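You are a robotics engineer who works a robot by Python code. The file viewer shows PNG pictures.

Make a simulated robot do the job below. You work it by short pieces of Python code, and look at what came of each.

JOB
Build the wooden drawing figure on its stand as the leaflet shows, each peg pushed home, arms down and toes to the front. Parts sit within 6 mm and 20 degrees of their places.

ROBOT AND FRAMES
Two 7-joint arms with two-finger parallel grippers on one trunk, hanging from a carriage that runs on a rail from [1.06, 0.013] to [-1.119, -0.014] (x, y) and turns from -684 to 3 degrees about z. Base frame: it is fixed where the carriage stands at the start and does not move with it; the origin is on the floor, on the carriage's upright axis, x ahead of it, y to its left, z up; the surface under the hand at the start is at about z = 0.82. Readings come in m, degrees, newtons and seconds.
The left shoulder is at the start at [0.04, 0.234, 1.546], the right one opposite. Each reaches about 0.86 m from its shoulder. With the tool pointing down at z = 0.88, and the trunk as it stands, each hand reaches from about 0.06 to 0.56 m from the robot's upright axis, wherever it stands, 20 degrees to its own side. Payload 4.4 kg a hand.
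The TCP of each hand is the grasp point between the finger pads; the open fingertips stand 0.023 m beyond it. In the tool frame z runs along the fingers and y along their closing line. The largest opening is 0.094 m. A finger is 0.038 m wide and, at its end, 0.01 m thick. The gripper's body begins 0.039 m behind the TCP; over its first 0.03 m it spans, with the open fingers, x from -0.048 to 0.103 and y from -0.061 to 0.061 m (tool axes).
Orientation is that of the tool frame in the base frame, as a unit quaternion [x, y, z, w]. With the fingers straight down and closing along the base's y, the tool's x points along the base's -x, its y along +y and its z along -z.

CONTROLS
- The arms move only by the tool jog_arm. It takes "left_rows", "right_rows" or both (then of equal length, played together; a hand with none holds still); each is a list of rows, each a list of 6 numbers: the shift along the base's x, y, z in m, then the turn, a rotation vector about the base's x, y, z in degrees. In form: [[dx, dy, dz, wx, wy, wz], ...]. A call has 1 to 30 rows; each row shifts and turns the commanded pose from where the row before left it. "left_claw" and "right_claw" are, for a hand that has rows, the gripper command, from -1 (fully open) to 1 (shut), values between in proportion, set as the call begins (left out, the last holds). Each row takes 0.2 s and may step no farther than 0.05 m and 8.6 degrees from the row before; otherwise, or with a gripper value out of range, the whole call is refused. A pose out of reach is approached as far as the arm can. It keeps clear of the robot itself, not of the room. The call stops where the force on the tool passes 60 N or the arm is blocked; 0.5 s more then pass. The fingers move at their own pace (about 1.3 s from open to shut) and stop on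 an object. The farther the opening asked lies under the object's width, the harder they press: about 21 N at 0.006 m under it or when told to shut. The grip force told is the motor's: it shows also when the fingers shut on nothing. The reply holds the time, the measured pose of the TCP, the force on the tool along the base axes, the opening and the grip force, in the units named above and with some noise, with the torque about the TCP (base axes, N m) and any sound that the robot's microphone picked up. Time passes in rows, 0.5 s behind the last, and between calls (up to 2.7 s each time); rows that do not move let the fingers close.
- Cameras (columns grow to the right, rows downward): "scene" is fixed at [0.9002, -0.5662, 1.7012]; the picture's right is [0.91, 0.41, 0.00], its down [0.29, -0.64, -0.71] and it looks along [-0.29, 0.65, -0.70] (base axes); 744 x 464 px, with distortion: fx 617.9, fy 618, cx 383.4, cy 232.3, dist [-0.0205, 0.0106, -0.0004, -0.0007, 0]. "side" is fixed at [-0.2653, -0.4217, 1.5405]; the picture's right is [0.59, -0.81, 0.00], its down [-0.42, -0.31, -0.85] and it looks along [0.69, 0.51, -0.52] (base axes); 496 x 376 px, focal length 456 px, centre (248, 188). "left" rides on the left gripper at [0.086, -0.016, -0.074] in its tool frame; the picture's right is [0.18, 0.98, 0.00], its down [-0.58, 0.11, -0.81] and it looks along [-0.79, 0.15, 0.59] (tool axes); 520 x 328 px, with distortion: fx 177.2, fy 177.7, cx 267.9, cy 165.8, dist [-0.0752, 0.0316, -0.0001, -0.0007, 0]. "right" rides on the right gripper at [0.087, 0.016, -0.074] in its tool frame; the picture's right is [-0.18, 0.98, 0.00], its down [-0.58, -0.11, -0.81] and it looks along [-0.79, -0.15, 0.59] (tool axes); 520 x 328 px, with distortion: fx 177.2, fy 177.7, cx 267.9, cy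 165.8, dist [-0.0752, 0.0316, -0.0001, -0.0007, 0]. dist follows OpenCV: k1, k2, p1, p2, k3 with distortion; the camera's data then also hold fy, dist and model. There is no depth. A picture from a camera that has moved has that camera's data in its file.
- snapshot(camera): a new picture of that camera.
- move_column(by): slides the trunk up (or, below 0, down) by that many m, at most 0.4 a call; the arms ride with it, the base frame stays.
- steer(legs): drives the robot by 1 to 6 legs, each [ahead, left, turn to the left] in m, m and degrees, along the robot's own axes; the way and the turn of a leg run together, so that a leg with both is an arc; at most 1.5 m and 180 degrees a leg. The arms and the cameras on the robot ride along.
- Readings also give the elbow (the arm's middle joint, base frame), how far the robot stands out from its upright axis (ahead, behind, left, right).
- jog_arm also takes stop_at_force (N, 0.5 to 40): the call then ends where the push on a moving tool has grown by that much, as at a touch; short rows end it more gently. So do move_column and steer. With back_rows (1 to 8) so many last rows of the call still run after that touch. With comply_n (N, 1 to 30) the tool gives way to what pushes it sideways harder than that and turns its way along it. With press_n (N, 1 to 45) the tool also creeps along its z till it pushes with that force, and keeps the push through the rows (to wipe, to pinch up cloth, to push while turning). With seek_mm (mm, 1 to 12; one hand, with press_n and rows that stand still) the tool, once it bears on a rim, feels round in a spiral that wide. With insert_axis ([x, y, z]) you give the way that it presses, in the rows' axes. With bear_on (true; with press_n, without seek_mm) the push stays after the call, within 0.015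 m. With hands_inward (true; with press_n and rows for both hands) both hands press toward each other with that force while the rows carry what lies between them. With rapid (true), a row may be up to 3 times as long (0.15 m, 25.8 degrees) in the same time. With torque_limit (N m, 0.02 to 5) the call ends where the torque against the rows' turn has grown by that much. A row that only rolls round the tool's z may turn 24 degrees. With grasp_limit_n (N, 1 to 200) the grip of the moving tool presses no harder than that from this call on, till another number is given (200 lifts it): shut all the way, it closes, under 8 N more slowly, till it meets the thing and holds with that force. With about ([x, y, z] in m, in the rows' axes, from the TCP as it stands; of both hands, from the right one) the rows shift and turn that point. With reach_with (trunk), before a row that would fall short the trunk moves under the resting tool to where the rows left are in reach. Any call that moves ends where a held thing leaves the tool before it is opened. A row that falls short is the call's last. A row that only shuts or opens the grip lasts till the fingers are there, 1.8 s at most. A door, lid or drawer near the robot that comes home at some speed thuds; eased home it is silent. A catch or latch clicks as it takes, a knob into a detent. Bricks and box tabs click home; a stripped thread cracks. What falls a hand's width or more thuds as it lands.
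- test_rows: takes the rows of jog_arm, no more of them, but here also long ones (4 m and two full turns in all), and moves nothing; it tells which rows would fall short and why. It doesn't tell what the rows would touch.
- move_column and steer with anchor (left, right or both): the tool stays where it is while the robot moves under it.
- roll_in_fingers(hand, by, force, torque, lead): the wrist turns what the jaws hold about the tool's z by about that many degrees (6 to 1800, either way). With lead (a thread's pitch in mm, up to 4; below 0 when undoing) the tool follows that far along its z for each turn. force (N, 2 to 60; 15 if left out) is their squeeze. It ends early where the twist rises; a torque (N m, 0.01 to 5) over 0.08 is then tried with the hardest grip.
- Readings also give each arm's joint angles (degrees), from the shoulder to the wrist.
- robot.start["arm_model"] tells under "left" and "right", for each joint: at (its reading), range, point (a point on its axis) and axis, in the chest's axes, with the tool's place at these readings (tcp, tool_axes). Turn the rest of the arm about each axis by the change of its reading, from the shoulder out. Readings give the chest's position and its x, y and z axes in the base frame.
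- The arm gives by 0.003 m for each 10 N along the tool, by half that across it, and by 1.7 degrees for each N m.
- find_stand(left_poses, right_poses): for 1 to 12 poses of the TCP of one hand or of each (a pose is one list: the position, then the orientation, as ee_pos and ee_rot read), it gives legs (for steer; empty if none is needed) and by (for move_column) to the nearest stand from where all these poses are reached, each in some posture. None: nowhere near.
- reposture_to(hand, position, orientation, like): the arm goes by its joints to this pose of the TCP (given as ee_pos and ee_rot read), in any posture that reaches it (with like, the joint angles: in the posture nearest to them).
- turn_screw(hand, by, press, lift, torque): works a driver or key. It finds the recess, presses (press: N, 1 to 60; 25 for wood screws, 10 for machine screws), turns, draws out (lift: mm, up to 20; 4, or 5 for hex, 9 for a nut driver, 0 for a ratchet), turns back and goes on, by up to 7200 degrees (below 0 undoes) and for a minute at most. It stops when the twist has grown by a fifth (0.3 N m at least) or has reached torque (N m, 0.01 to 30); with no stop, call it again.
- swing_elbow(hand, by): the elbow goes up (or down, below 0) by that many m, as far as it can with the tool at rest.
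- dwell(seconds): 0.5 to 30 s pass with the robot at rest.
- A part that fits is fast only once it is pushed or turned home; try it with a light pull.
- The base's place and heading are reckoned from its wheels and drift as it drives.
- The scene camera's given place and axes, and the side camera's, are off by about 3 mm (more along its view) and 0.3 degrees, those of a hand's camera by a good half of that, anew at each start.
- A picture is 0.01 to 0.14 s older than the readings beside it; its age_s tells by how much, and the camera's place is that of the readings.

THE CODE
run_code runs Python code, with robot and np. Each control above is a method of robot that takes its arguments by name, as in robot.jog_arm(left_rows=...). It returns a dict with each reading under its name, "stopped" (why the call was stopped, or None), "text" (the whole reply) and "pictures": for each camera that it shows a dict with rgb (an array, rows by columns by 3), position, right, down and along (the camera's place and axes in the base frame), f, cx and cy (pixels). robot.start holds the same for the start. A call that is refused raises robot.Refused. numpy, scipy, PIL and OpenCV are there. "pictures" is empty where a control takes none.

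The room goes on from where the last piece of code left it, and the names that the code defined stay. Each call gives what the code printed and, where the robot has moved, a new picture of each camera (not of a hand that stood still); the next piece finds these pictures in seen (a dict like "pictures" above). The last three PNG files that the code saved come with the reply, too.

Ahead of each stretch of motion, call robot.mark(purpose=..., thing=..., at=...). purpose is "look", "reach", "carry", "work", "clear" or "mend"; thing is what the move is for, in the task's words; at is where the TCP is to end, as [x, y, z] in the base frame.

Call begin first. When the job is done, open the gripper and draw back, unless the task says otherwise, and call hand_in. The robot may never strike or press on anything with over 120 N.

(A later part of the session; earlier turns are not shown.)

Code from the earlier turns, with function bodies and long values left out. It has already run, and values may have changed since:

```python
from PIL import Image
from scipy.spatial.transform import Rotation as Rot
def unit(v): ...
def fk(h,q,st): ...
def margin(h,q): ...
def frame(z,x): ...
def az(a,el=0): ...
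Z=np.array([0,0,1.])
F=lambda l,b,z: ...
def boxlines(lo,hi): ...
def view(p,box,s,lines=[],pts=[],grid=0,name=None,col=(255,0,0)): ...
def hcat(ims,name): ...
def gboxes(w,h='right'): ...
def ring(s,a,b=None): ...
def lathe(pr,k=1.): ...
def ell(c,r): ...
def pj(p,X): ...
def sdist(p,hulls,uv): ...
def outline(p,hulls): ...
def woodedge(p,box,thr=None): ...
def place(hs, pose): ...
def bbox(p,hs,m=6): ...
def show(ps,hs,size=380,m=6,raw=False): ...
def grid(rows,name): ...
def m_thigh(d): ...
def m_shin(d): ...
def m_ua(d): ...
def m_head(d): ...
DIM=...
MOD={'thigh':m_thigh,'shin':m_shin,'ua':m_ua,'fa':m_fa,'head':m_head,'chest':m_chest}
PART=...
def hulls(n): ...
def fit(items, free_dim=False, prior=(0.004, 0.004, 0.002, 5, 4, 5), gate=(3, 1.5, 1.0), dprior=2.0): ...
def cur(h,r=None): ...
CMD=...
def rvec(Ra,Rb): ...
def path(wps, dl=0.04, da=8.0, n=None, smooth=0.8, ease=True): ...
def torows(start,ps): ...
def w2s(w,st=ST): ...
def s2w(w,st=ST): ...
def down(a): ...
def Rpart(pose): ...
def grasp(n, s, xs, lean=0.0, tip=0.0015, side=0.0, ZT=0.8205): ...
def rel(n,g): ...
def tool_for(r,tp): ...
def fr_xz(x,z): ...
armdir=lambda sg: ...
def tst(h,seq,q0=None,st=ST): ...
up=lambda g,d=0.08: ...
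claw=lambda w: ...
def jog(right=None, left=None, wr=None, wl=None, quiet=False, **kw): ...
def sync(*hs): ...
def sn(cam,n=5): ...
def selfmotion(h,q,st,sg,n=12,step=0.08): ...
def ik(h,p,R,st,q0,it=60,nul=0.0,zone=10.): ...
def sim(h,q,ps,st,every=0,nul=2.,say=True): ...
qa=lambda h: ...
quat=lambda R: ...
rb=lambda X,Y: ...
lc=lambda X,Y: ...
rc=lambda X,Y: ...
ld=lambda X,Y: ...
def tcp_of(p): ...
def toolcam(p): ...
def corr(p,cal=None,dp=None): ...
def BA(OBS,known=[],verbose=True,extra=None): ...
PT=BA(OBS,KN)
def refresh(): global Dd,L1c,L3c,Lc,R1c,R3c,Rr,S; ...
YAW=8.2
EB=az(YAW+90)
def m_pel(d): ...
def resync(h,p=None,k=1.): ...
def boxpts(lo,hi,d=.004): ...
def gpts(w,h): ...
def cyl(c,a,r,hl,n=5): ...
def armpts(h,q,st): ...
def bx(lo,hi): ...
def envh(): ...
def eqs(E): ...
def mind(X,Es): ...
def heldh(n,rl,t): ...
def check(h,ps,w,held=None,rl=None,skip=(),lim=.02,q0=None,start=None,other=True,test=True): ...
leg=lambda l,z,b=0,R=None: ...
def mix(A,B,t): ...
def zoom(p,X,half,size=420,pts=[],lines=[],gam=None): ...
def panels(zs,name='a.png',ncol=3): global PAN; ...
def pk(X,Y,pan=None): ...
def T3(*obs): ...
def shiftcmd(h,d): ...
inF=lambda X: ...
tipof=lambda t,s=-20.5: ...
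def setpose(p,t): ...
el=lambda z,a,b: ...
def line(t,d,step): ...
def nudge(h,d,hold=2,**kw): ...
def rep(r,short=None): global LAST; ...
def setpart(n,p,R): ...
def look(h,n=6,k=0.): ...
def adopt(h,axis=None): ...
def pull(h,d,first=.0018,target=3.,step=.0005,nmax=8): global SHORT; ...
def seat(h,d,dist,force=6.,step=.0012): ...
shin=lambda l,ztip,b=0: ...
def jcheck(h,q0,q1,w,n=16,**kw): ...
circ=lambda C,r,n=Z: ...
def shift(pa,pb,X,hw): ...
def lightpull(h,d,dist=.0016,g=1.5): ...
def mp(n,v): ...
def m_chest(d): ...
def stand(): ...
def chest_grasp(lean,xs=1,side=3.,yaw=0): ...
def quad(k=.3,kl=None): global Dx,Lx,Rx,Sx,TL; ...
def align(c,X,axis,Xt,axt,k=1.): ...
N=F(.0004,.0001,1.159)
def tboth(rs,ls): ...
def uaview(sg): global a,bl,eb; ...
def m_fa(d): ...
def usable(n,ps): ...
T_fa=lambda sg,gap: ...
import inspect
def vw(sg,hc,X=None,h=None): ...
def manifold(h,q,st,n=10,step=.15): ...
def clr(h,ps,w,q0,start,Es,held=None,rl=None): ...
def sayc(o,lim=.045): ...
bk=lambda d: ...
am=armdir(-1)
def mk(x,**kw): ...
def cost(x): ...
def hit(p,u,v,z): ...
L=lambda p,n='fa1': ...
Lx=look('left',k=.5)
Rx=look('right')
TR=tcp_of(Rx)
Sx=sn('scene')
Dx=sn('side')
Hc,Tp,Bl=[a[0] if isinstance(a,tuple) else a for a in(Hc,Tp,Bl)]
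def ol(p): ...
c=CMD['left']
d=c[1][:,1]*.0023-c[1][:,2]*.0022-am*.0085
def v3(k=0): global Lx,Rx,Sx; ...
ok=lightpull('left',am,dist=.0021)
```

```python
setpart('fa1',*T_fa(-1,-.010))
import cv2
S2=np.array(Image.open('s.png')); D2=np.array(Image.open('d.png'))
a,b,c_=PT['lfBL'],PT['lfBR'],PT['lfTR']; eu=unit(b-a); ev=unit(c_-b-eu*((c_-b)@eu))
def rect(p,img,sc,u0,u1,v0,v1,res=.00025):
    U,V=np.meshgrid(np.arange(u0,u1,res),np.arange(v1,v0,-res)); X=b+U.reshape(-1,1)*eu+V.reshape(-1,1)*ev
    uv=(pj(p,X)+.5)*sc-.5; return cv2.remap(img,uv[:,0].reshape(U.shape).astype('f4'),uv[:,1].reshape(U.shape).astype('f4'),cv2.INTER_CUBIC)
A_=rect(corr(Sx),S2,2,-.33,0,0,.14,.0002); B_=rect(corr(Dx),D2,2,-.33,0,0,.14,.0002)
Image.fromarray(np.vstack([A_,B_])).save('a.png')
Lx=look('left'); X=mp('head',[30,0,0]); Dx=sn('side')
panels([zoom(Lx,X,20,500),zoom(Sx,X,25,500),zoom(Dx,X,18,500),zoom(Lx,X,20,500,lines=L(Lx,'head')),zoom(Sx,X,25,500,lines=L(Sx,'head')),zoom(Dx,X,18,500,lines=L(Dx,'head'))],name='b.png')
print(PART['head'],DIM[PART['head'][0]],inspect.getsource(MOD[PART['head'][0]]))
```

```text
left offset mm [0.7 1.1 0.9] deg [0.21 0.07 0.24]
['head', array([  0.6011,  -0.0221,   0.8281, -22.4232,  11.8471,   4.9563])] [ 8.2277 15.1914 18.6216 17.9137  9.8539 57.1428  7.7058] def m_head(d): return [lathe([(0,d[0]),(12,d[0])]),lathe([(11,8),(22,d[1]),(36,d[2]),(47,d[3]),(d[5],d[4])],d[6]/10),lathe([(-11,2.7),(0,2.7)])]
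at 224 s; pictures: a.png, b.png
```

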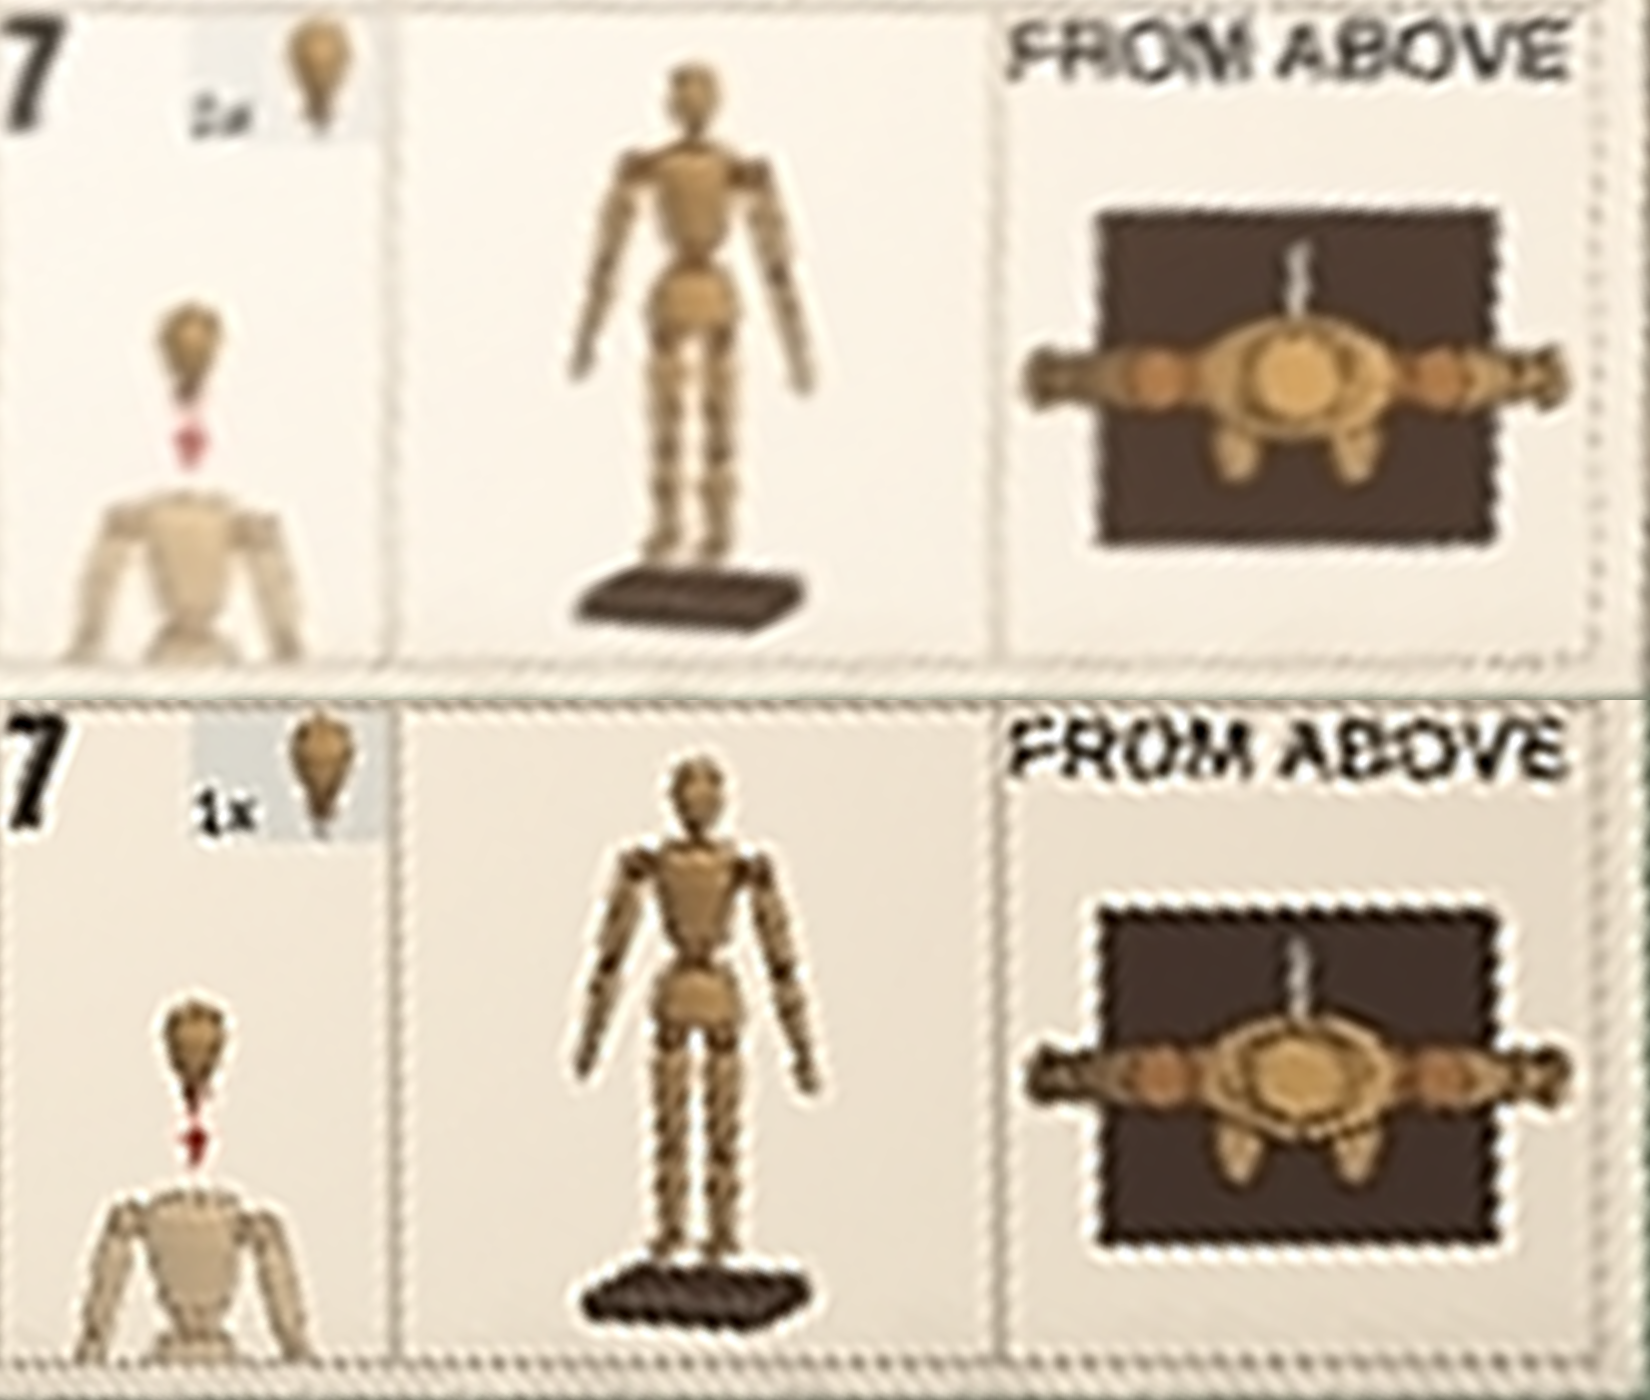

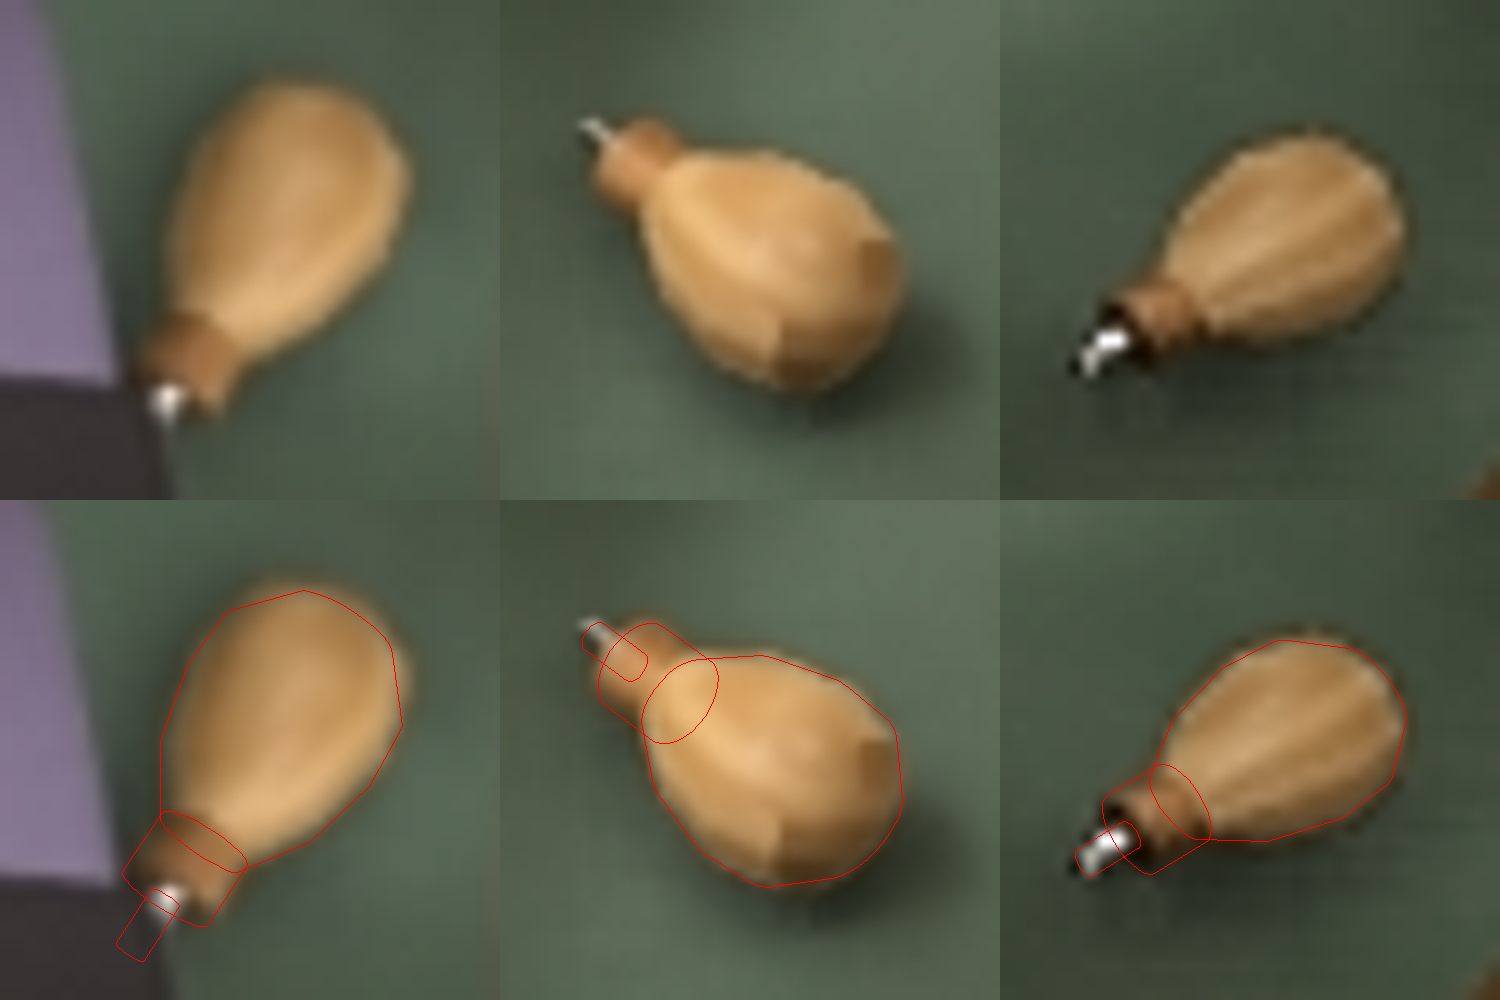

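```python
E=envh(); EsR=eqs({n:E[n] for n in E if n not in('leaflet','head','wall')}); EsL=eqs({n:E[n] for n in E if n not in('bag','sweater','head')})
CMD['right']=(cur('right')[0],CMD['right'][1]); cr=CMD['right']; cl=CMD['left']
gH=grasp('head',39,1,-12,ZT=.821,tip=.003); rlh=rel('head',gH); print(gH[0],rlh[0]*1000)
T_h=lambda gap,yaw=0:(N+Z*(.011+gap),fr_xz(Z,-(Rot.from_euler('z',yaw,degrees=True).as_matrix()@EB)))
r0=(cr[0]+[0,-.006,.02],cr[1])
pr=path([r0,(np.array([.635,.03,1.18]),mix(cr[1],gH[1],.25)),(np.array([.64,-.035,1.03]),mix(cr[1],gH[1],.7)),up(gH,.045)],dl=.042)
o,Q,err=clr('right',[r0]+pr+[gH],.06,qa('right'),cr,EsR); sayc(o); print(len(pr),err,np.round(Q[-1])); qh=Q[-1]
for yaw in(0,8):
    tH=tool_for(rlh,T_h(.01,yaw)); print(tH[0],np.round(tH[1][:,2],2))
    pc=path([gH,(gH[0]+Z*.05,mix(gH[1],tH[1],.04)),(np.array([.635,.03,1.16]),mix(gH[1],tH[1],.7)),(tH[0]+[0,-.015,.015],mix(gH[1],tH[1],.97)),tH],dl=.04,smooth=.7)
    o,Q,err=clr('right',pc,.037,qh,gH,EsR,'head',rlh); sayc(o); print(len(pc),err,np.round(Q[-1]),np.round(fk('right',Q[-1],stand())[2][3],3),min(margin('right',q) for q in Q))
l0=(cl[0]-cl[1][:,2]*.03,cl[1]); Lp=(np.array([.45,.11,1.195]),frame(az(YAW,-12),Z))
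pl=path([l0,Lp],dl=.03)
o,Q,err=clr('left',[l0]+pl,.03,qa('left'),cl,EsL); sayc(o); print(err,np.round(Q[-1]),np.round(fk('left',Q[-1],stand())[2][[3,5]],3))
A=armpts('left',Q[-1],stand()); o_=np.array(Dx['position']); v=unit(N-o_); print('side ray gap',np.linalg.norm(np.cross(A-o_,v),axis=1).min())
```

```text
[ 0.6364 -0.0366  0.847 ] [-38.1478   0.      19.0775]
   finger-table 3@12, finger-chest 10@0, finger-ua1 17@0, finger-ua2 18@0
11 0.0020638134956149495 [-10.   2. -85.  50. -13. -48.  39.]
[0.6169 0.1211 1.2213] [-0.06  0.98 -0.21]
   part-table 8@0, part-chest 10@18, finger-table 12@0, part-ua1 24@18, part-ua2 24@18, finger-chest 31@15
19 0.003115553686764117 [-14.  16. -89. 111. -92. -98. -93.] [0.946 0.028 1.26 ] 0.0
[0.6183 0.1213 1.2213] [-0.19  0.96 -0.21]
   part-table 9@0, part-chest 10@18, finger-table 12@0, part-ua1 24@18, part-ua2 24@18, finger-chest 32@16
19 0.0018315259636621647 [ -8.  20. -96. 114. -88. -97. -94.] [0.96  0.067 1.258] 0.0
   finger-ua1 10@0, finger-fa1 10@0
8.304146231819515e-15 [-36.  39. -17. 119. 107. -60.  75.] [[ 0.204 -0.198  1.361]
 [ 0.293  0.087  1.229]]
side ray gap 0.002844177709544471
at 224 s; pictures: none, as the robot has not moved
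```

```python
for q in Q[:0]: print(q)
tH=tool_for(rlh,T_h(.01,0))
def carry(h,q0,v,m,yw,Es,pr_=False):
    Rm=Rot.from_euler('z',yw,degrees=True).as_matrix()@mix(gH[1],tH[1],m)
    pc=path([gH,(gH[0]+Z*.05,mix(gH[1],Rm,.06)),(np.array(v),Rm),(tH[0]+[0,-.018,.015],mix(Rm,tH[1],.9)),tH],dl=.04,smooth=.7)
    o,Q,err=clr(h,pc,.037,q0,gH,Es,'head',rlh); print(h,v,m,yw,len(pc),round(err,4),np.round(Q[-1]),np.round(fk(h,Q[-1],stand())[2][3],3),round(min(margin(h,q) for q in Q)))
    if pr_: sayc(o); print(np.round(Q))
    return pc
carry('right',qh,(.635,.03,1.16),.7,0,EsR,True)
for v,m,yw in(((.635,.03,1.16),.7,-20),((.635,.03,1.16),.7,20),((.635,.04,1.16),.9,0),((.60,.04,1.16),.8,15)): carry('right',qh,v,m,yw,EsR)
plh=path([l0,(np.array([.52,.02,1.03]),mix(cl[1],gH[1],.4)),(gH[0]+[-.02,0,.09],mix(cl[1],gH[1],.92)),up(gH,.045)],dl=.04)
o,Q,err=clr('left',[l0]+plh+[gH],.06,qa('left'),cl,EsL); sayc(o); print(len(plh),err,np.round(Q[-1])); qhl=Q[-1]
carry('left',qhl,(.635,.03,1.16),.7,0,EsL,True)
```

```text
right (0.635, 0.03, 1.16) 0.7 0 19 0.0031 [-14.  16. -89. 111. -92. -98. -93.] [0.946 0.028 1.26 ] 0
   part-table 8@0, part-chest 10@18, finger-table 12@0, part-ua1 24@18, part-ua2 24@18, finger-chest 32@15
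[[ -10.    4.  -86.   57.  -13.  -54.   37.]
 [ -11.    7.  -87.   67.  -14.  -65.   34.]
 [ -10.    7.  -89.   72.  -15.  -74.   30.]
 [ -10.    7.  -91.   76.  -17.  -83.   25.]
 [  -9.    7.  -93.   79.  -19.  -91.   21.]
 [  -8.    7.  -96.   82.  -21.  -99.   16.]
 [  -7.    6.  -99.   85.  -23. -106.   11.]
 [  -6.    6. -101.   87.  -26. -113.    5.]
 [ -10.    6.  -96.   89.  -37. -115.   -8.]
 [ -16.    7.  -90.   92.  -51. -115.  -21.]
 [ -19.    7.  -88.   94.  -61. -115.  -32.]
 [ -21.    8.  -87.   97.  -70. -114.  -43.]
 [ -23.    8.  -86.   99.  -78. -113.  -52.]
 [ -23.    9.  -86.  102.  -84. -111.  -61.]
 [ -23.   10.  -86.  104.  -88. -108.  -70.]
 [ -21.   12.  -87.  107.  -91. -106.  -78.]
 [ -19.   13.  -88.  110.  -93. -103.  -86.]
 [ -16.   15.  -89.  112.  -93. -100.  -92.]
 [ -14.   16.  -89.  111.  -92.  -98.  -93.]]
right (0.635, 0.03, 1.16) 0.7 -20 19 0.0078 [-23.  15. -79. 111. -98. -87. -92.] [ 0.952 -0.025  1.276] 0
right (0.635, 0.03, 1.16) 0.7 20 19 0.0006 [  -7.   16.  -97.  111.  -88. -106.  -93.] [0.935 0.068 1.252] 0
right (0.635, 0.04, 1.16) 0.9 0 20 0.0027 [ -11.   16.  -91.  111.  -91. -101.  -93.] [0.943 0.042 1.257] 0
right (0.6, 0.04, 1.16) 0.8 15 19 0.0007 [  -6.   16.  -97.  111.  -87. -106.  -93.] [0.935 0.07  1.252] 0
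   finger-table 3@12, finger-fa1 6@2, finger-ua1 17@2
11 3.4585257026230298e-09 [-29.  -7. -35.  53. -37. -38. 115.]
left (0.635, 0.03, 1.16) 0.7 0 19 0.0208 [-63.  -7. -33. 115.  19.  24. 131.] [ 0.527 -0.299  1.424] 0
   part-table 8@0, part-chest 10@18, finger-table 12@0, part-ua1 24@18, part-ua2 24@18, finger-chest 32@15
[[-32.  -5. -35.  61. -34. -40. 113.]
 [-38.  -2. -36.  72. -31. -41. 111.]
 [-41.  -0. -35.  80. -27. -39. 112.]
 [-44.   1. -35.  86. -25. -36. 114.]
 [-47.   2. -34.  91. -22. -33. 116.]
 [-50.   3. -33.  95. -20. -29. 119.]
 [-53.   4. -32.  99. -18. -24. 121.]
 [-55.   4. -32. 103. -17. -20. 123.]
 [-58.   4. -31. 105. -15. -15. 126.]
 [-61.   3. -30. 108. -14. -10. 128.]
 [-63.   2. -30. 110. -12.  -5. 131.]
 [-65.   1. -29. 112. -11.  -0. 133.]
 [-66.   0. -29. 114.  -8.   5. 134.]
 [-66.  -1. -30. 115.  -3.   9. 133.]
 [-66.  -2. -30. 116.   2.  12. 132.]
 [-66.  -3. -31. 117.   8.  15. 130.]
 [-66.  -4. -33. 118.  14.  19. 129.]
 [-65.  -6. -33. 118.  17.  22. 130.]
 [-63.  -7. -33. 115.  19.  24. 131.]]
at 224 s; pictures: none, as the robot has not moved
```

```python
tH=tool_for(rlh,T_h(.01,6))
for v,m,yw in(((.635,.03,1.16),.7,30),((.635,.03,1.16),.65,35),((.635,.04,1.17),.7,25)): carry('right',qh,v,m,yw,EsR)
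Rt=Rot.from_rotvec([0,np.radians(6),0]).as_matrix()
r0=(cr[0]+[0,-.006,.016],cr[1])
pr=path([r0,(np.array([.635,.03,1.165]),Rt@mix(cr[1],gH[1],.25)),(np.array([.64,-.035,1.03]),mix(cr[1],gH[1],.7)),up(gH,.045)],dl=.042)
o,Q,err=clr('right',[r0]+pr+[gH],.06,qa('right'),cr,EsR); sayc(o); print(len(pr),err); print(np.round(Q))
for P_,a_,e_ in(((.45,.11,1.195),YAW,-12),((.45,.15,1.2),-10,-12),((.45,.10,1.13),YAW,5),((.46,.06,1.16),30,0),((.45,.11,1.16),YAW,0),((.45,.15,1.22),-8,-20)):
    Lp=(np.array(P_),frame(az(a_,e_),Z)); pl=path([l0,Lp],dl=.03)
    o,Q,err=clr('left',[l0]+pl,.03,qa('left'),cl,EsL); sayc(o); print(P_,a_,e_,err,np.round(Q[-1]),np.round(fk('left',Q[-1],stand())[2][3],3))
    A=armpts('left',Q[-1],stand()); o_=np.array(Dx['position']); v=unit(N-o_); cam=Lp[0]+Lp[1]@[.086,-.016,-.074]; d=Lp[1].T@(N-cam)
    print('  side ray gap',np.linalg.norm(np.cross(A-o_,v),axis=1).min(),'pix',268+177*(d@[.18,.98,0])/(d@[-.79,.15,.59]),166+177*(d@[-.58,.11,-.81])/(d@[-.79,.15,.59]),'elev',np.degrees(np.arcsin(unit(cam-N)[2])))
```

```text
right (0.635, 0.03, 1.16) 0.7 30 20 0.0 [   0.   17. -105.  113.  -83. -108.  -93.] [0.936 0.11  1.251] 0
right (0.635, 0.03, 1.16) 0.65 35 21 0.0 [   0.   17. -105.  113.  -83. -108.  -93.] [0.936 0.11  1.251] 1
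right (0.635, 0.04, 1.17) 0.7 25 20 0.0001 [  -1.   18. -103.  113.  -84. -106.  -93.] [0.94  0.104 1.252] 0
   finger-table 3@12, finger-chest 8@0, finger-ua1 15@0, finger-ua2 16@0
11 8.074655574630406e-08
[[ -15.   10.  -62.  130.   -9. -115.   54.]
 [ -17.   11.  -64.  131.  -11. -112.   53.]
 [ -20.   15.  -68.  130.  -13. -105.   53.]
 [ -21.   18.  -72.  128.  -15.  -99.   53.]
 [ -21.   19.  -75.  123.  -15.  -94.   51.]
 [ -20.   19.  -77.  116.  -15.  -90.   49.]
 [ -19.   18.  -80.  109.  -15.  -86.   47.]
 [ -17.   17.  -82.  101.  -15.  -81.   45.]
 [ -15.   15.  -83.   92.  -14.  -76.   42.]
 [ -13.   13.  -84.   83.  -13.  -69.   40.]
 [ -12.   10.  -85.   73.  -12.  -62.   38.]
 [ -11.    8.  -86.   67.  -12.  -59.   37.]
 [ -10.    2.  -86.   50.  -13.  -48.   39.]]
   finger-ua1 10@0, finger-fa1 10@0
(0.45, 0.11, 1.195) 8.2 -12 8.304146231819515e-15 [-36.  39. -17. 119. 107. -60.  75.] [ 0.204 -0.198  1.361]
  side ray gap 0.002844177709544471 pix 269.7796827923918 45.60079885478976 elev 31.296328316212957
   finger-ua1 10@0, finger-fa1 10@0
(0.45, 0.15, 1.2) -10 -12 8.304146231819515e-15 [-18.  40. -26. 114. 106. -76.  81.] [ 0.187 -0.117  1.328]
  side ray gap 0.002465096979268061 pix 258.61392687271245 47.84919732259003 elev 32.3968695631883
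   finger-ua1 10@0, finger-fa1 10@0
(0.45, 0.1, 1.13) 8.2 5 2.2254536248206713e-14 [-30.  30. -19.  95. 122. -77.  55.] [ 0.253 -0.178  1.317]
  side ray gap 0.003171377788353908 pix 263.70072333145424 29.782473921165803 elev 11.339775528539322
   finger-ua1 10@0, finger-fa1 10@0
(0.46, 0.06, 1.16) 30 0 5.3160629065891164e-14 [-49.  25.  -9. 108. 124. -61.  49.] [ 0.299 -0.27   1.371]
  side ray gap 0.027366245818095693 pix 280.64779896033605 48.6427036464618 elev 19.38128194442142
   finger-ua1 10@0, finger-fa1 10@0
(0.45, 0.11, 1.16) 8.2 0 8.304146231819515e-15 [-32.  33. -18. 105. 118. -71.  62.] [ 0.237 -0.187  1.331]
  side ray gap 0.003413338178267095 pix 269.69801769860624 47.489159258330744 elev 19.74819398598362
   finger-ua1 10@0, finger-fa1 10@0
(0.45, 0.15, 1.22) -8 -20 8.304146231819515e-15 [-19.  43. -25. 122.  98. -71.  90.] [ 0.171 -0.122  1.342]
  side ray gap 0.003925578851015421 pix 264.029439351781 42.034539546363604 elev 38.840495529806546
at 224 s; pictures: none, as the robot has not moved
```

```python
SHORT=None
Lp=(np.array([.46,.06,1.185]),frame(az(28,-8),Z))
pl=[(cl[0]-cl[1][:,2]*.012,cl[1]),l0]+path([l0,Lp],dl=.025,n=11)
prr=[(cr[0]+Z*.008,cr[1]),r0]+pr
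o,Q,err=clr('left',pl,.03,qa('left'),cl,EsL); sayc(o); print(np.round(Q[-1]),len(pl),len(prr))
tboth(prr,pl)
robot.mark(purpose='clear',thing='near forearm',at=[float(x) for x in Lp[0]])
r=jog(left=[cl],wl=.032)
robot.mark(purpose='reach',thing='head',at=[float(x) for x in gH[0]])
r=jog(right=prr,left=pl,wr=.058,grasp_limit_n=200); print(r['text'][-150:])
quad(k=.6,kl=.5)
X=mp('head',[30,0,0])
panels([zoom(Rx,X,70,600,lines=L(Rx,'head')),zoom(Rx,X,70,600),zoom(Lx,N,25,600,lines=[circ(N,.003,Z)])],ncol=3)
```

```text
finger-fa1 6@0, finger-ua1 8@0, finger-pel 42@0
[-53.  30.  -9. 118. 115. -52.  59.] 13 13
every row is in reach
l pos [0.5274, 0.1151, 1.0582] F [0.28, 1.36, 0.98] T [0.03, 0.01, -0.01] w 0.0314 0.0 q [-26, 25, -29, 96, 92, -56, 68] elb [0.288, -0.163, 1.294]
r pos [0.6157, 0.1308, 1.1822] F [1.13, -0.65, 16.96] T [-0.04, -0.06, 0.02] w 0.0 16.5 q [-14, 10, -61, 128, -8, -112, 55] elb [0.914, 0.03, 1.249]
   time_s: 224.3; right_still pressing with: 16; chest position: [0.6348, 0.0084, 1.6179]; stops so far: 1
left meas-cmd mm [ 0.1882 -0.412   0.2084] deg [0.2923 0.0375 0.2988]
l pos [0.46, 0.0594, 1.1849] F [-0.1, 0.1, -0.2] T [0.01, 0.02, -0.02] w 0.0314 0.0 q [-53, 30, -9, 118, 115, -52, 58] elb [0.275, -0.277, 1.398]
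r pos [0.6351, -0.0354, 0.8883] F [-0.2, -0.7, 0.4] T [0.03, 0.02, 0.0] w 0.0585 0.1 q [-10, 7, -86, 66, -12, -58, 38] elb [0.886, 0.036, 1.246]
   time_s: 227.3; chest position: [0.6346, 0.0082, 1.6178]; stops so far: 1
right meas-cmd mm [-1.3466  1.2384 -3.7479] deg [-0.0137  0.0835  0.0506]
left meas-cmd mm [-0.  -0.6 -0.1] deg [ 0.1144  0.1343 -0.1163]
]
chest position: [0.6346, 0.0082, 1.6178]
chest axes: [[-0.2173, 0.9761, -0.0002], [-0.9761, -0.2173, 0.0002], [0.0002, 0.0002, 1.0]]
stops so far: 1
right offset mm [-0.9  0.8 -3.4] deg [0.01 0.1  0.09]
left offset mm [ 0.7 -0.6  0.6] deg [ 0.22  0.14 -0.16]
at 227 s; pictures: scene, right, left, side, a.png
```

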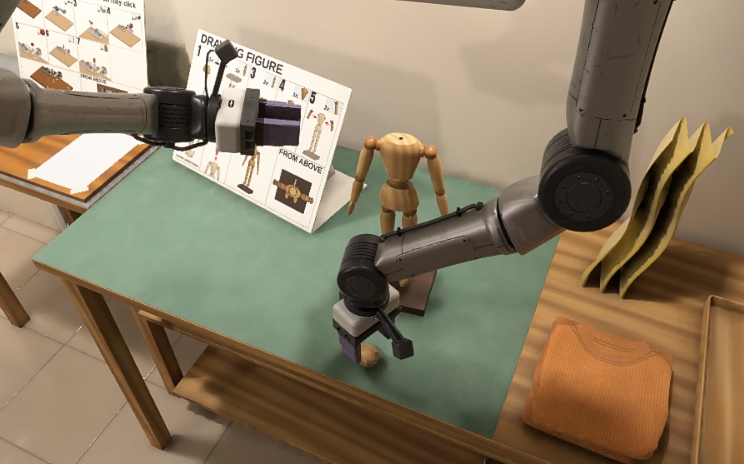

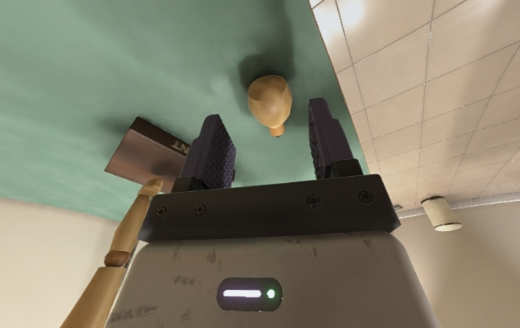

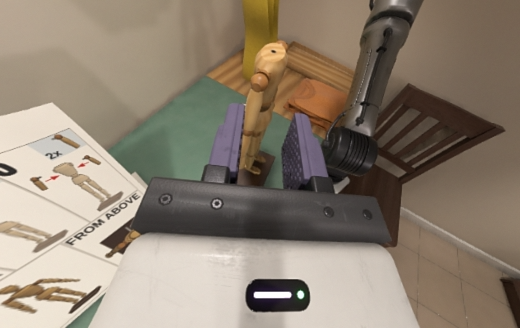

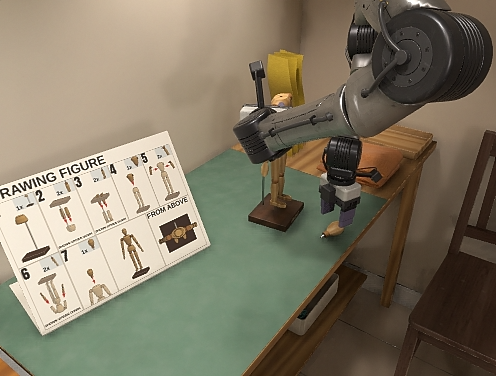

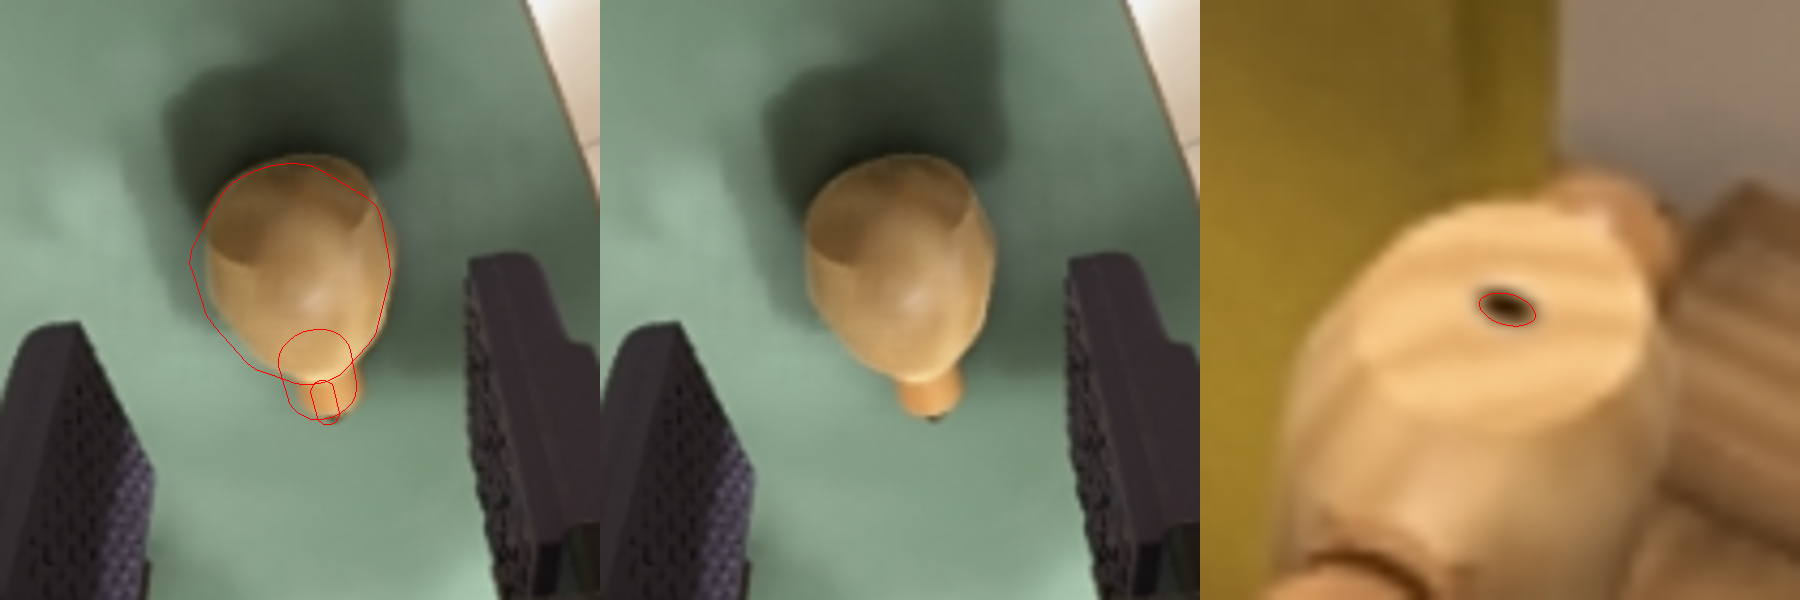

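```python
def older(p,img):
    q=dict(corr(p)); a=np.array(Image.fromarray(img).resize((p['rgb'].shape[1],p['rgb'].shape[0]),Image.LANCZOS)); q['rgb']=a; q['f32']=a.astype('f4'); q['done']=True; return q
So,Do=older(Sx,S2),older(Dx,D2)
Rx=look('right',k=.6)
fit({'head':[corr(Rx),So,Do]},gate=(5,3,1.5))
fit({'head':[corr(Rx),So,Do]},free_dim=True,gate=(3,1.5,1.2))
panels([zoom(Rx,X,45,500,lines=L(Rx,'head')),zoom(So,X,25,500,lines=outline(So,hulls('head'))),zoom(Do,X,18,500,lines=outline(Do,hulls('head')))],ncol=3)
Lh=Lx
```

```text
right offset mm [-0.3  0.3 -1.4] deg [0.   0.04 0.03]
head [  0.6014  -0.0241   0.8295 -22.098    9.8074   5.2161]
head [ 8.2277 15.1914 18.6216 17.9137  9.8539 57.1428  7.7058] rms 0.7435329999462462
head [  0.6026  -0.0251   0.832  -22.1811   9.0197   7.6649]
head [ 7.6752 14.3011 17.9113 16.0596 14.4002 52.5827  8.4583] rms 0.5138384684396301
at 227 s; pictures: a.png
```

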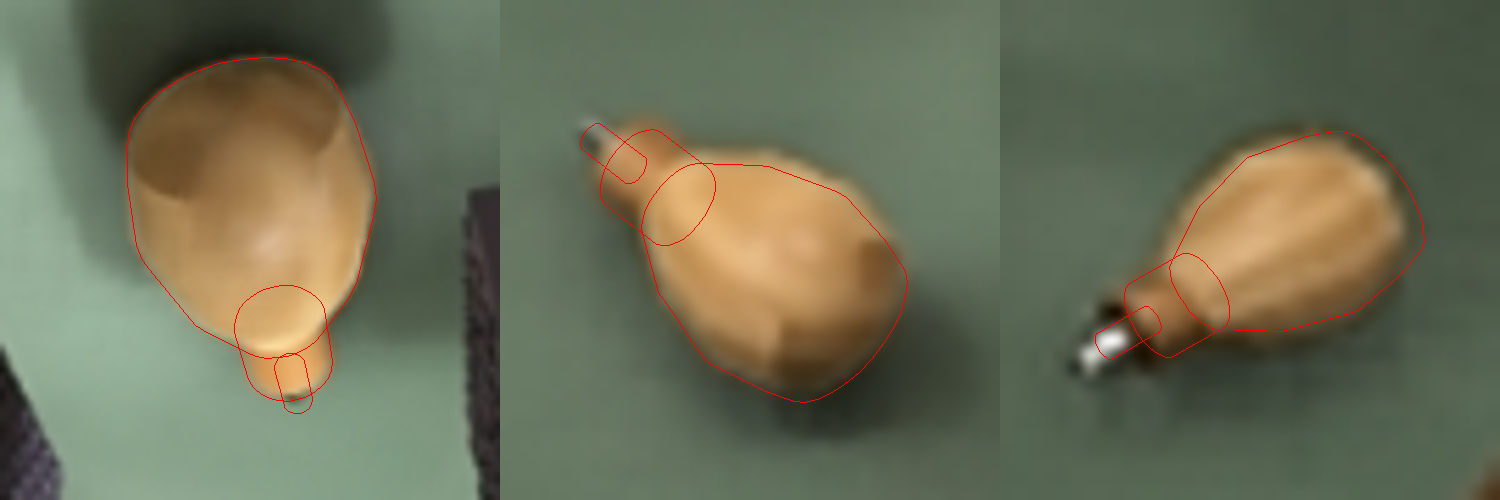

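```python
PART['head'][1]=np.array([.6015,-.0243,.8293,-22.2,10.5,3.]); DIM['head']=np.array([8.,14.6,18.,16.6,12.5,55.,8.3])
gH=grasp('head',38,1,-10.5,ZT=.821,tip=.003); c=CMD['right']; print(gH[0],c[0])
ps=path([c,up(gH,.015),gH],dl=.015)
r=jog(right=ps)
if abs(r['right_contact_force'][2])<3: r=jog(right=[gH],wr=0.)
Rx=look('right',k=.4); Dx=sn('side')
RL=rel('head',tcp_of(Rx)); print(RL[0]*1000,np.round(RL[1],3))
panels([zoom(Rx,X,55,600,lines=L(Rx,'head')),zoom(Dx,X,25,600,lines=L(Dx,'head'))],ncol=3)
```

```text
[ 0.6361 -0.0384  0.847 ] [ 0.6357 -0.036   0.8892]
l pos [0.4602, 0.0596, 1.1845] F [0.0, -0.5, 0.1] T [0.02, -0.02, 0.02] w 0.0314 0.0 q [-53, 30, -9, 118, 115, -52, 58] elb [0.271, -0.28, 1.394]
r pos [0.6364, -0.0384, 0.8451] F [0.3, 0.3, 0.3] T [0.03, -0.01, 0.01] w 0.0585 0.1 q [-10, 1, -86, 50, -13, -48, 40] elb [0.848, 0.035, 1.248]
   time_s: 228.6; chest position: [0.6347, 0.0083, 1.6177]; stops so far: 1
right meas-cmd mm [ 0.3061  0.0175 -1.9   ] deg [ 0.0662  0.3373 -0.2851]
l pos [0.4602, 0.0596, 1.1844] F [0.18, 0.16, -0.12] T [0.03, 0.0, 0.03] w 0.0314 0.0 q [-53, 30, -9, 118, 115, -52, 58] elb [0.271, -0.28, 1.394]
r pos [0.6367, -0.0388, 0.8452] F [0.09, -0.19, 0.18] T [0.01, 0.0, -0.03] w 0.0349 21.1 q [-10, 1, -86, 50, -13, -48, 40] elb [0.848, 0.034, 1.245]
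   time_s: 229.5; chest position: [0.6347, 0.0083, 1.6177]; stops so far: 1
right meas-cmd mm [ 0.6061 -0.3825 -1.8   ] deg [ 0.0662  0.3373 -0.2851]
right offset mm [ 0.4 -0.5 -1.4] deg [ 0.06  0.25 -0.24]
[-37.6292  -0.015   17.064 ] [[ 0.982 -0.014 -0.186]
 [-0.004 -0.999  0.054]
 [-0.187 -0.052 -0.981]]
at 230 s; pictures: scene, right, side, a.png
```

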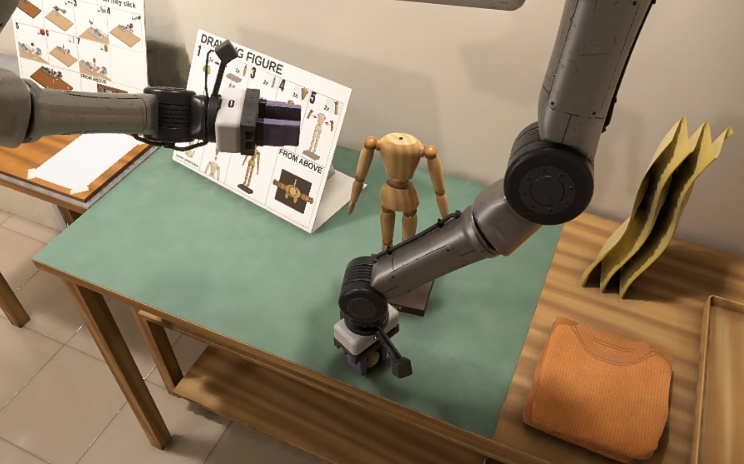

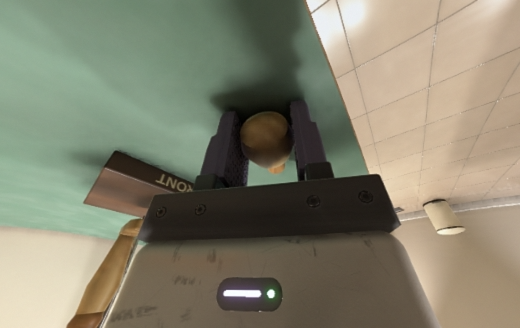

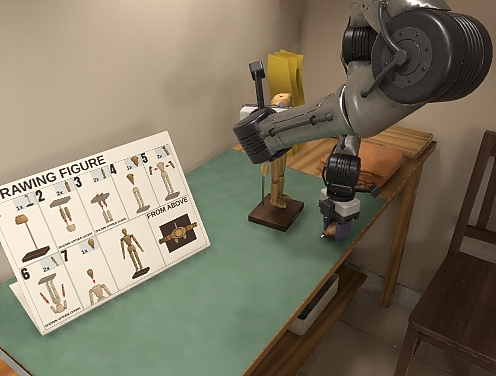

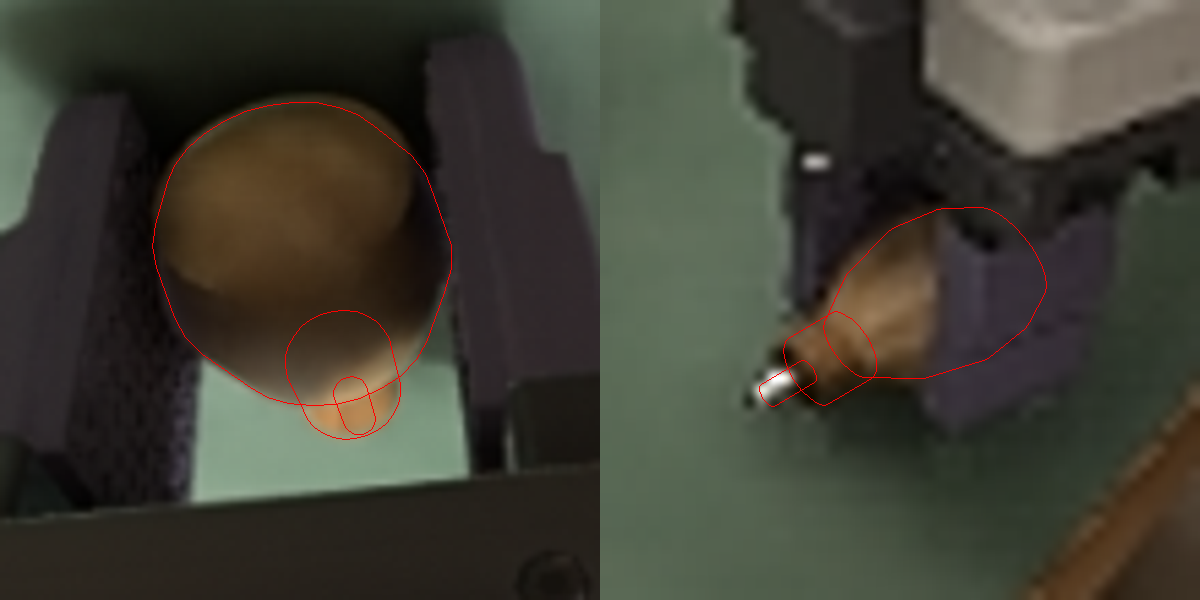

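```python
rlh=RL; gH=CMD['right']; tH=tool_for(RL,T_h(.011,4)); print(tH[0],np.round(tH[1],2))
E=envh(); t_=CMD['left']; E['lhand']=[bx(*b)@t_[1].T+t_[0] for b in gboxes(.032,'left')]
EsR=eqs({n:E[n] for n in E if n not in('leaflet','head','wall')})
pc=carry('right',qa('right'),(.635,.03,1.16),.65,35,EsR,True)
print(robot.test_rows(right_rows=torows(gH,pc))['text'])
```

```text
[0.618  0.1223 1.2212] [[-0.03  0.99 -0.16]
 [ 0.18  0.16  0.97]
 [ 0.98 -0.   -0.19]]
right (0.635, 0.03, 1.16) 0.65 35 21 0.0 [   0.   17. -104.  112.  -84. -107.  -92.] [0.936 0.11  1.251] 1
   part-table 10@0, part-chest 11@20, finger-table 12@0, part-ua1 25@20, part-ua2 25@20, finger-chest 31@18
[[ -10.    4.  -87.   57.  -14.  -54.   37.]
 [ -10.    7.  -89.   67.  -16.  -64.   34.]
 [ -10.    8.  -91.   71.  -18.  -71.   30.]
 [  -9.    8.  -94.   75.  -20.  -77.   26.]
 [  -8.    9.  -96.   78.  -23.  -83.   21.]
 [  -7.    9.  -99.   81.  -25.  -88.   17.]
 [  -6.    9. -102.   84.  -27.  -94.   12.]
 [  -5.    9. -105.   86.  -30.  -98.    6.]
 [  -3.    9. -108.   89.  -32. -103.    1.]
 [  -1.    9. -111.   92.  -35. -107.   -5.]
 [  -0.   10. -114.   95.  -38. -110.  -12.]
 [   1.   10. -116.   97.  -42. -112.  -20.]
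 [   2.   11. -117.  100.  -47. -113.  -29.]
 [   2.   12. -118.  103.  -52. -114.  -38.]
 [   2.   14. -119.  106.  -57. -113.  -47.]
 [   3.   15. -119.  109.  -62. -112.  -56.]
 [   2.   15. -117.  111.  -67. -113.  -66.]
 [   1.   16. -113.  113.  -73. -113.  -76.]
 [   0.   16. -110.  114.  -79. -112.  -85.]
 [   0.   16. -107.  114.  -84. -110.  -92.]
 [   0.   17. -104.  112.  -84. -107.  -92.]]
every row is in reach
at 230 s; pictures: scene, side
```

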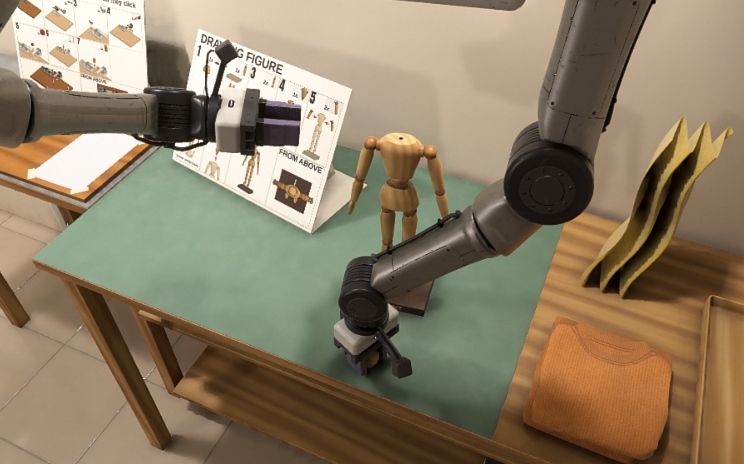

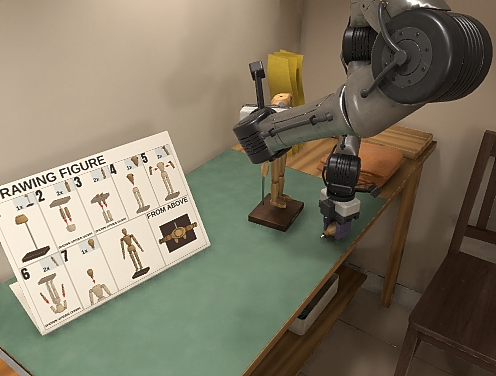

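```python
robot.mark(purpose='carry',thing='head',at=[float(x) for x in tH[0]])
r=jog(right=pc); print(r['text'][-120:])
quad(k=.5)
def vh():
    t=tcp_of(Rx); pts=[tipof(t,-11),tipof(t,0),N]; X=N+Z*.012; ln=[circ(N,.003,Z),np.array([N,N+Z*.08])]
    o=lambda p:ln+outline(corr(p),heldh('head',RL,t))
    panels([zoom(Rx,X,25,550,pts=pts,lines=ln),zoom(Lx,X+Z*.012,40,550,pts=pts,lines=o(Lx)),zoom(Lx,X,20,550,pts=pts,lines=ln),zoom(Dx,X,16,550,pts=pts,lines=ln),zoom(Sx,X,30,550,pts=pts,lines=ln),zoom(Lx,X+Z*.012,40,550)],ncol=3)
vh()
```

```text
l pos [0.4602, 0.0596, 1.1844] F [0.2, 0.8, 0.3] T [0.02, 0.01, 0.0] w 0.0314 0.1 q [-53, 30, -9, 118, 115, -52, 58] elb [0.272, -0.281, 1.392]
r pos [0.6184, 0.1242, 1.2198] F [0.6, -0.1, 0.1] T [-0.01, 0.01, -0.02] w 0.0348 20.9 q [-9, 19, -94, 112, -90, -97, -92] elb [0.956, 0.059, 1.257]
   time_s: 234.2; chest position: [0.6347, 0.0083, 1.618]; stops so far: 1
right meas-cmd mm [ 0.4359  1.9347 -1.3512] deg [ 0.1296 -0.1402 -0.3073]
: [0.6347, 0.0083, 1.618]
chest axes: [[-0.2173, 0.9761, 0.0], [-0.9761, -0.2173, 0.0], [0.0, 0.0, 1.0]]
stops so far: 1
right offset mm [ 0.2  2.5 -1.7] deg [ 0.11 -0.12 -0.24]
at 234 s; pictures: scene, right, side, a.png
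```

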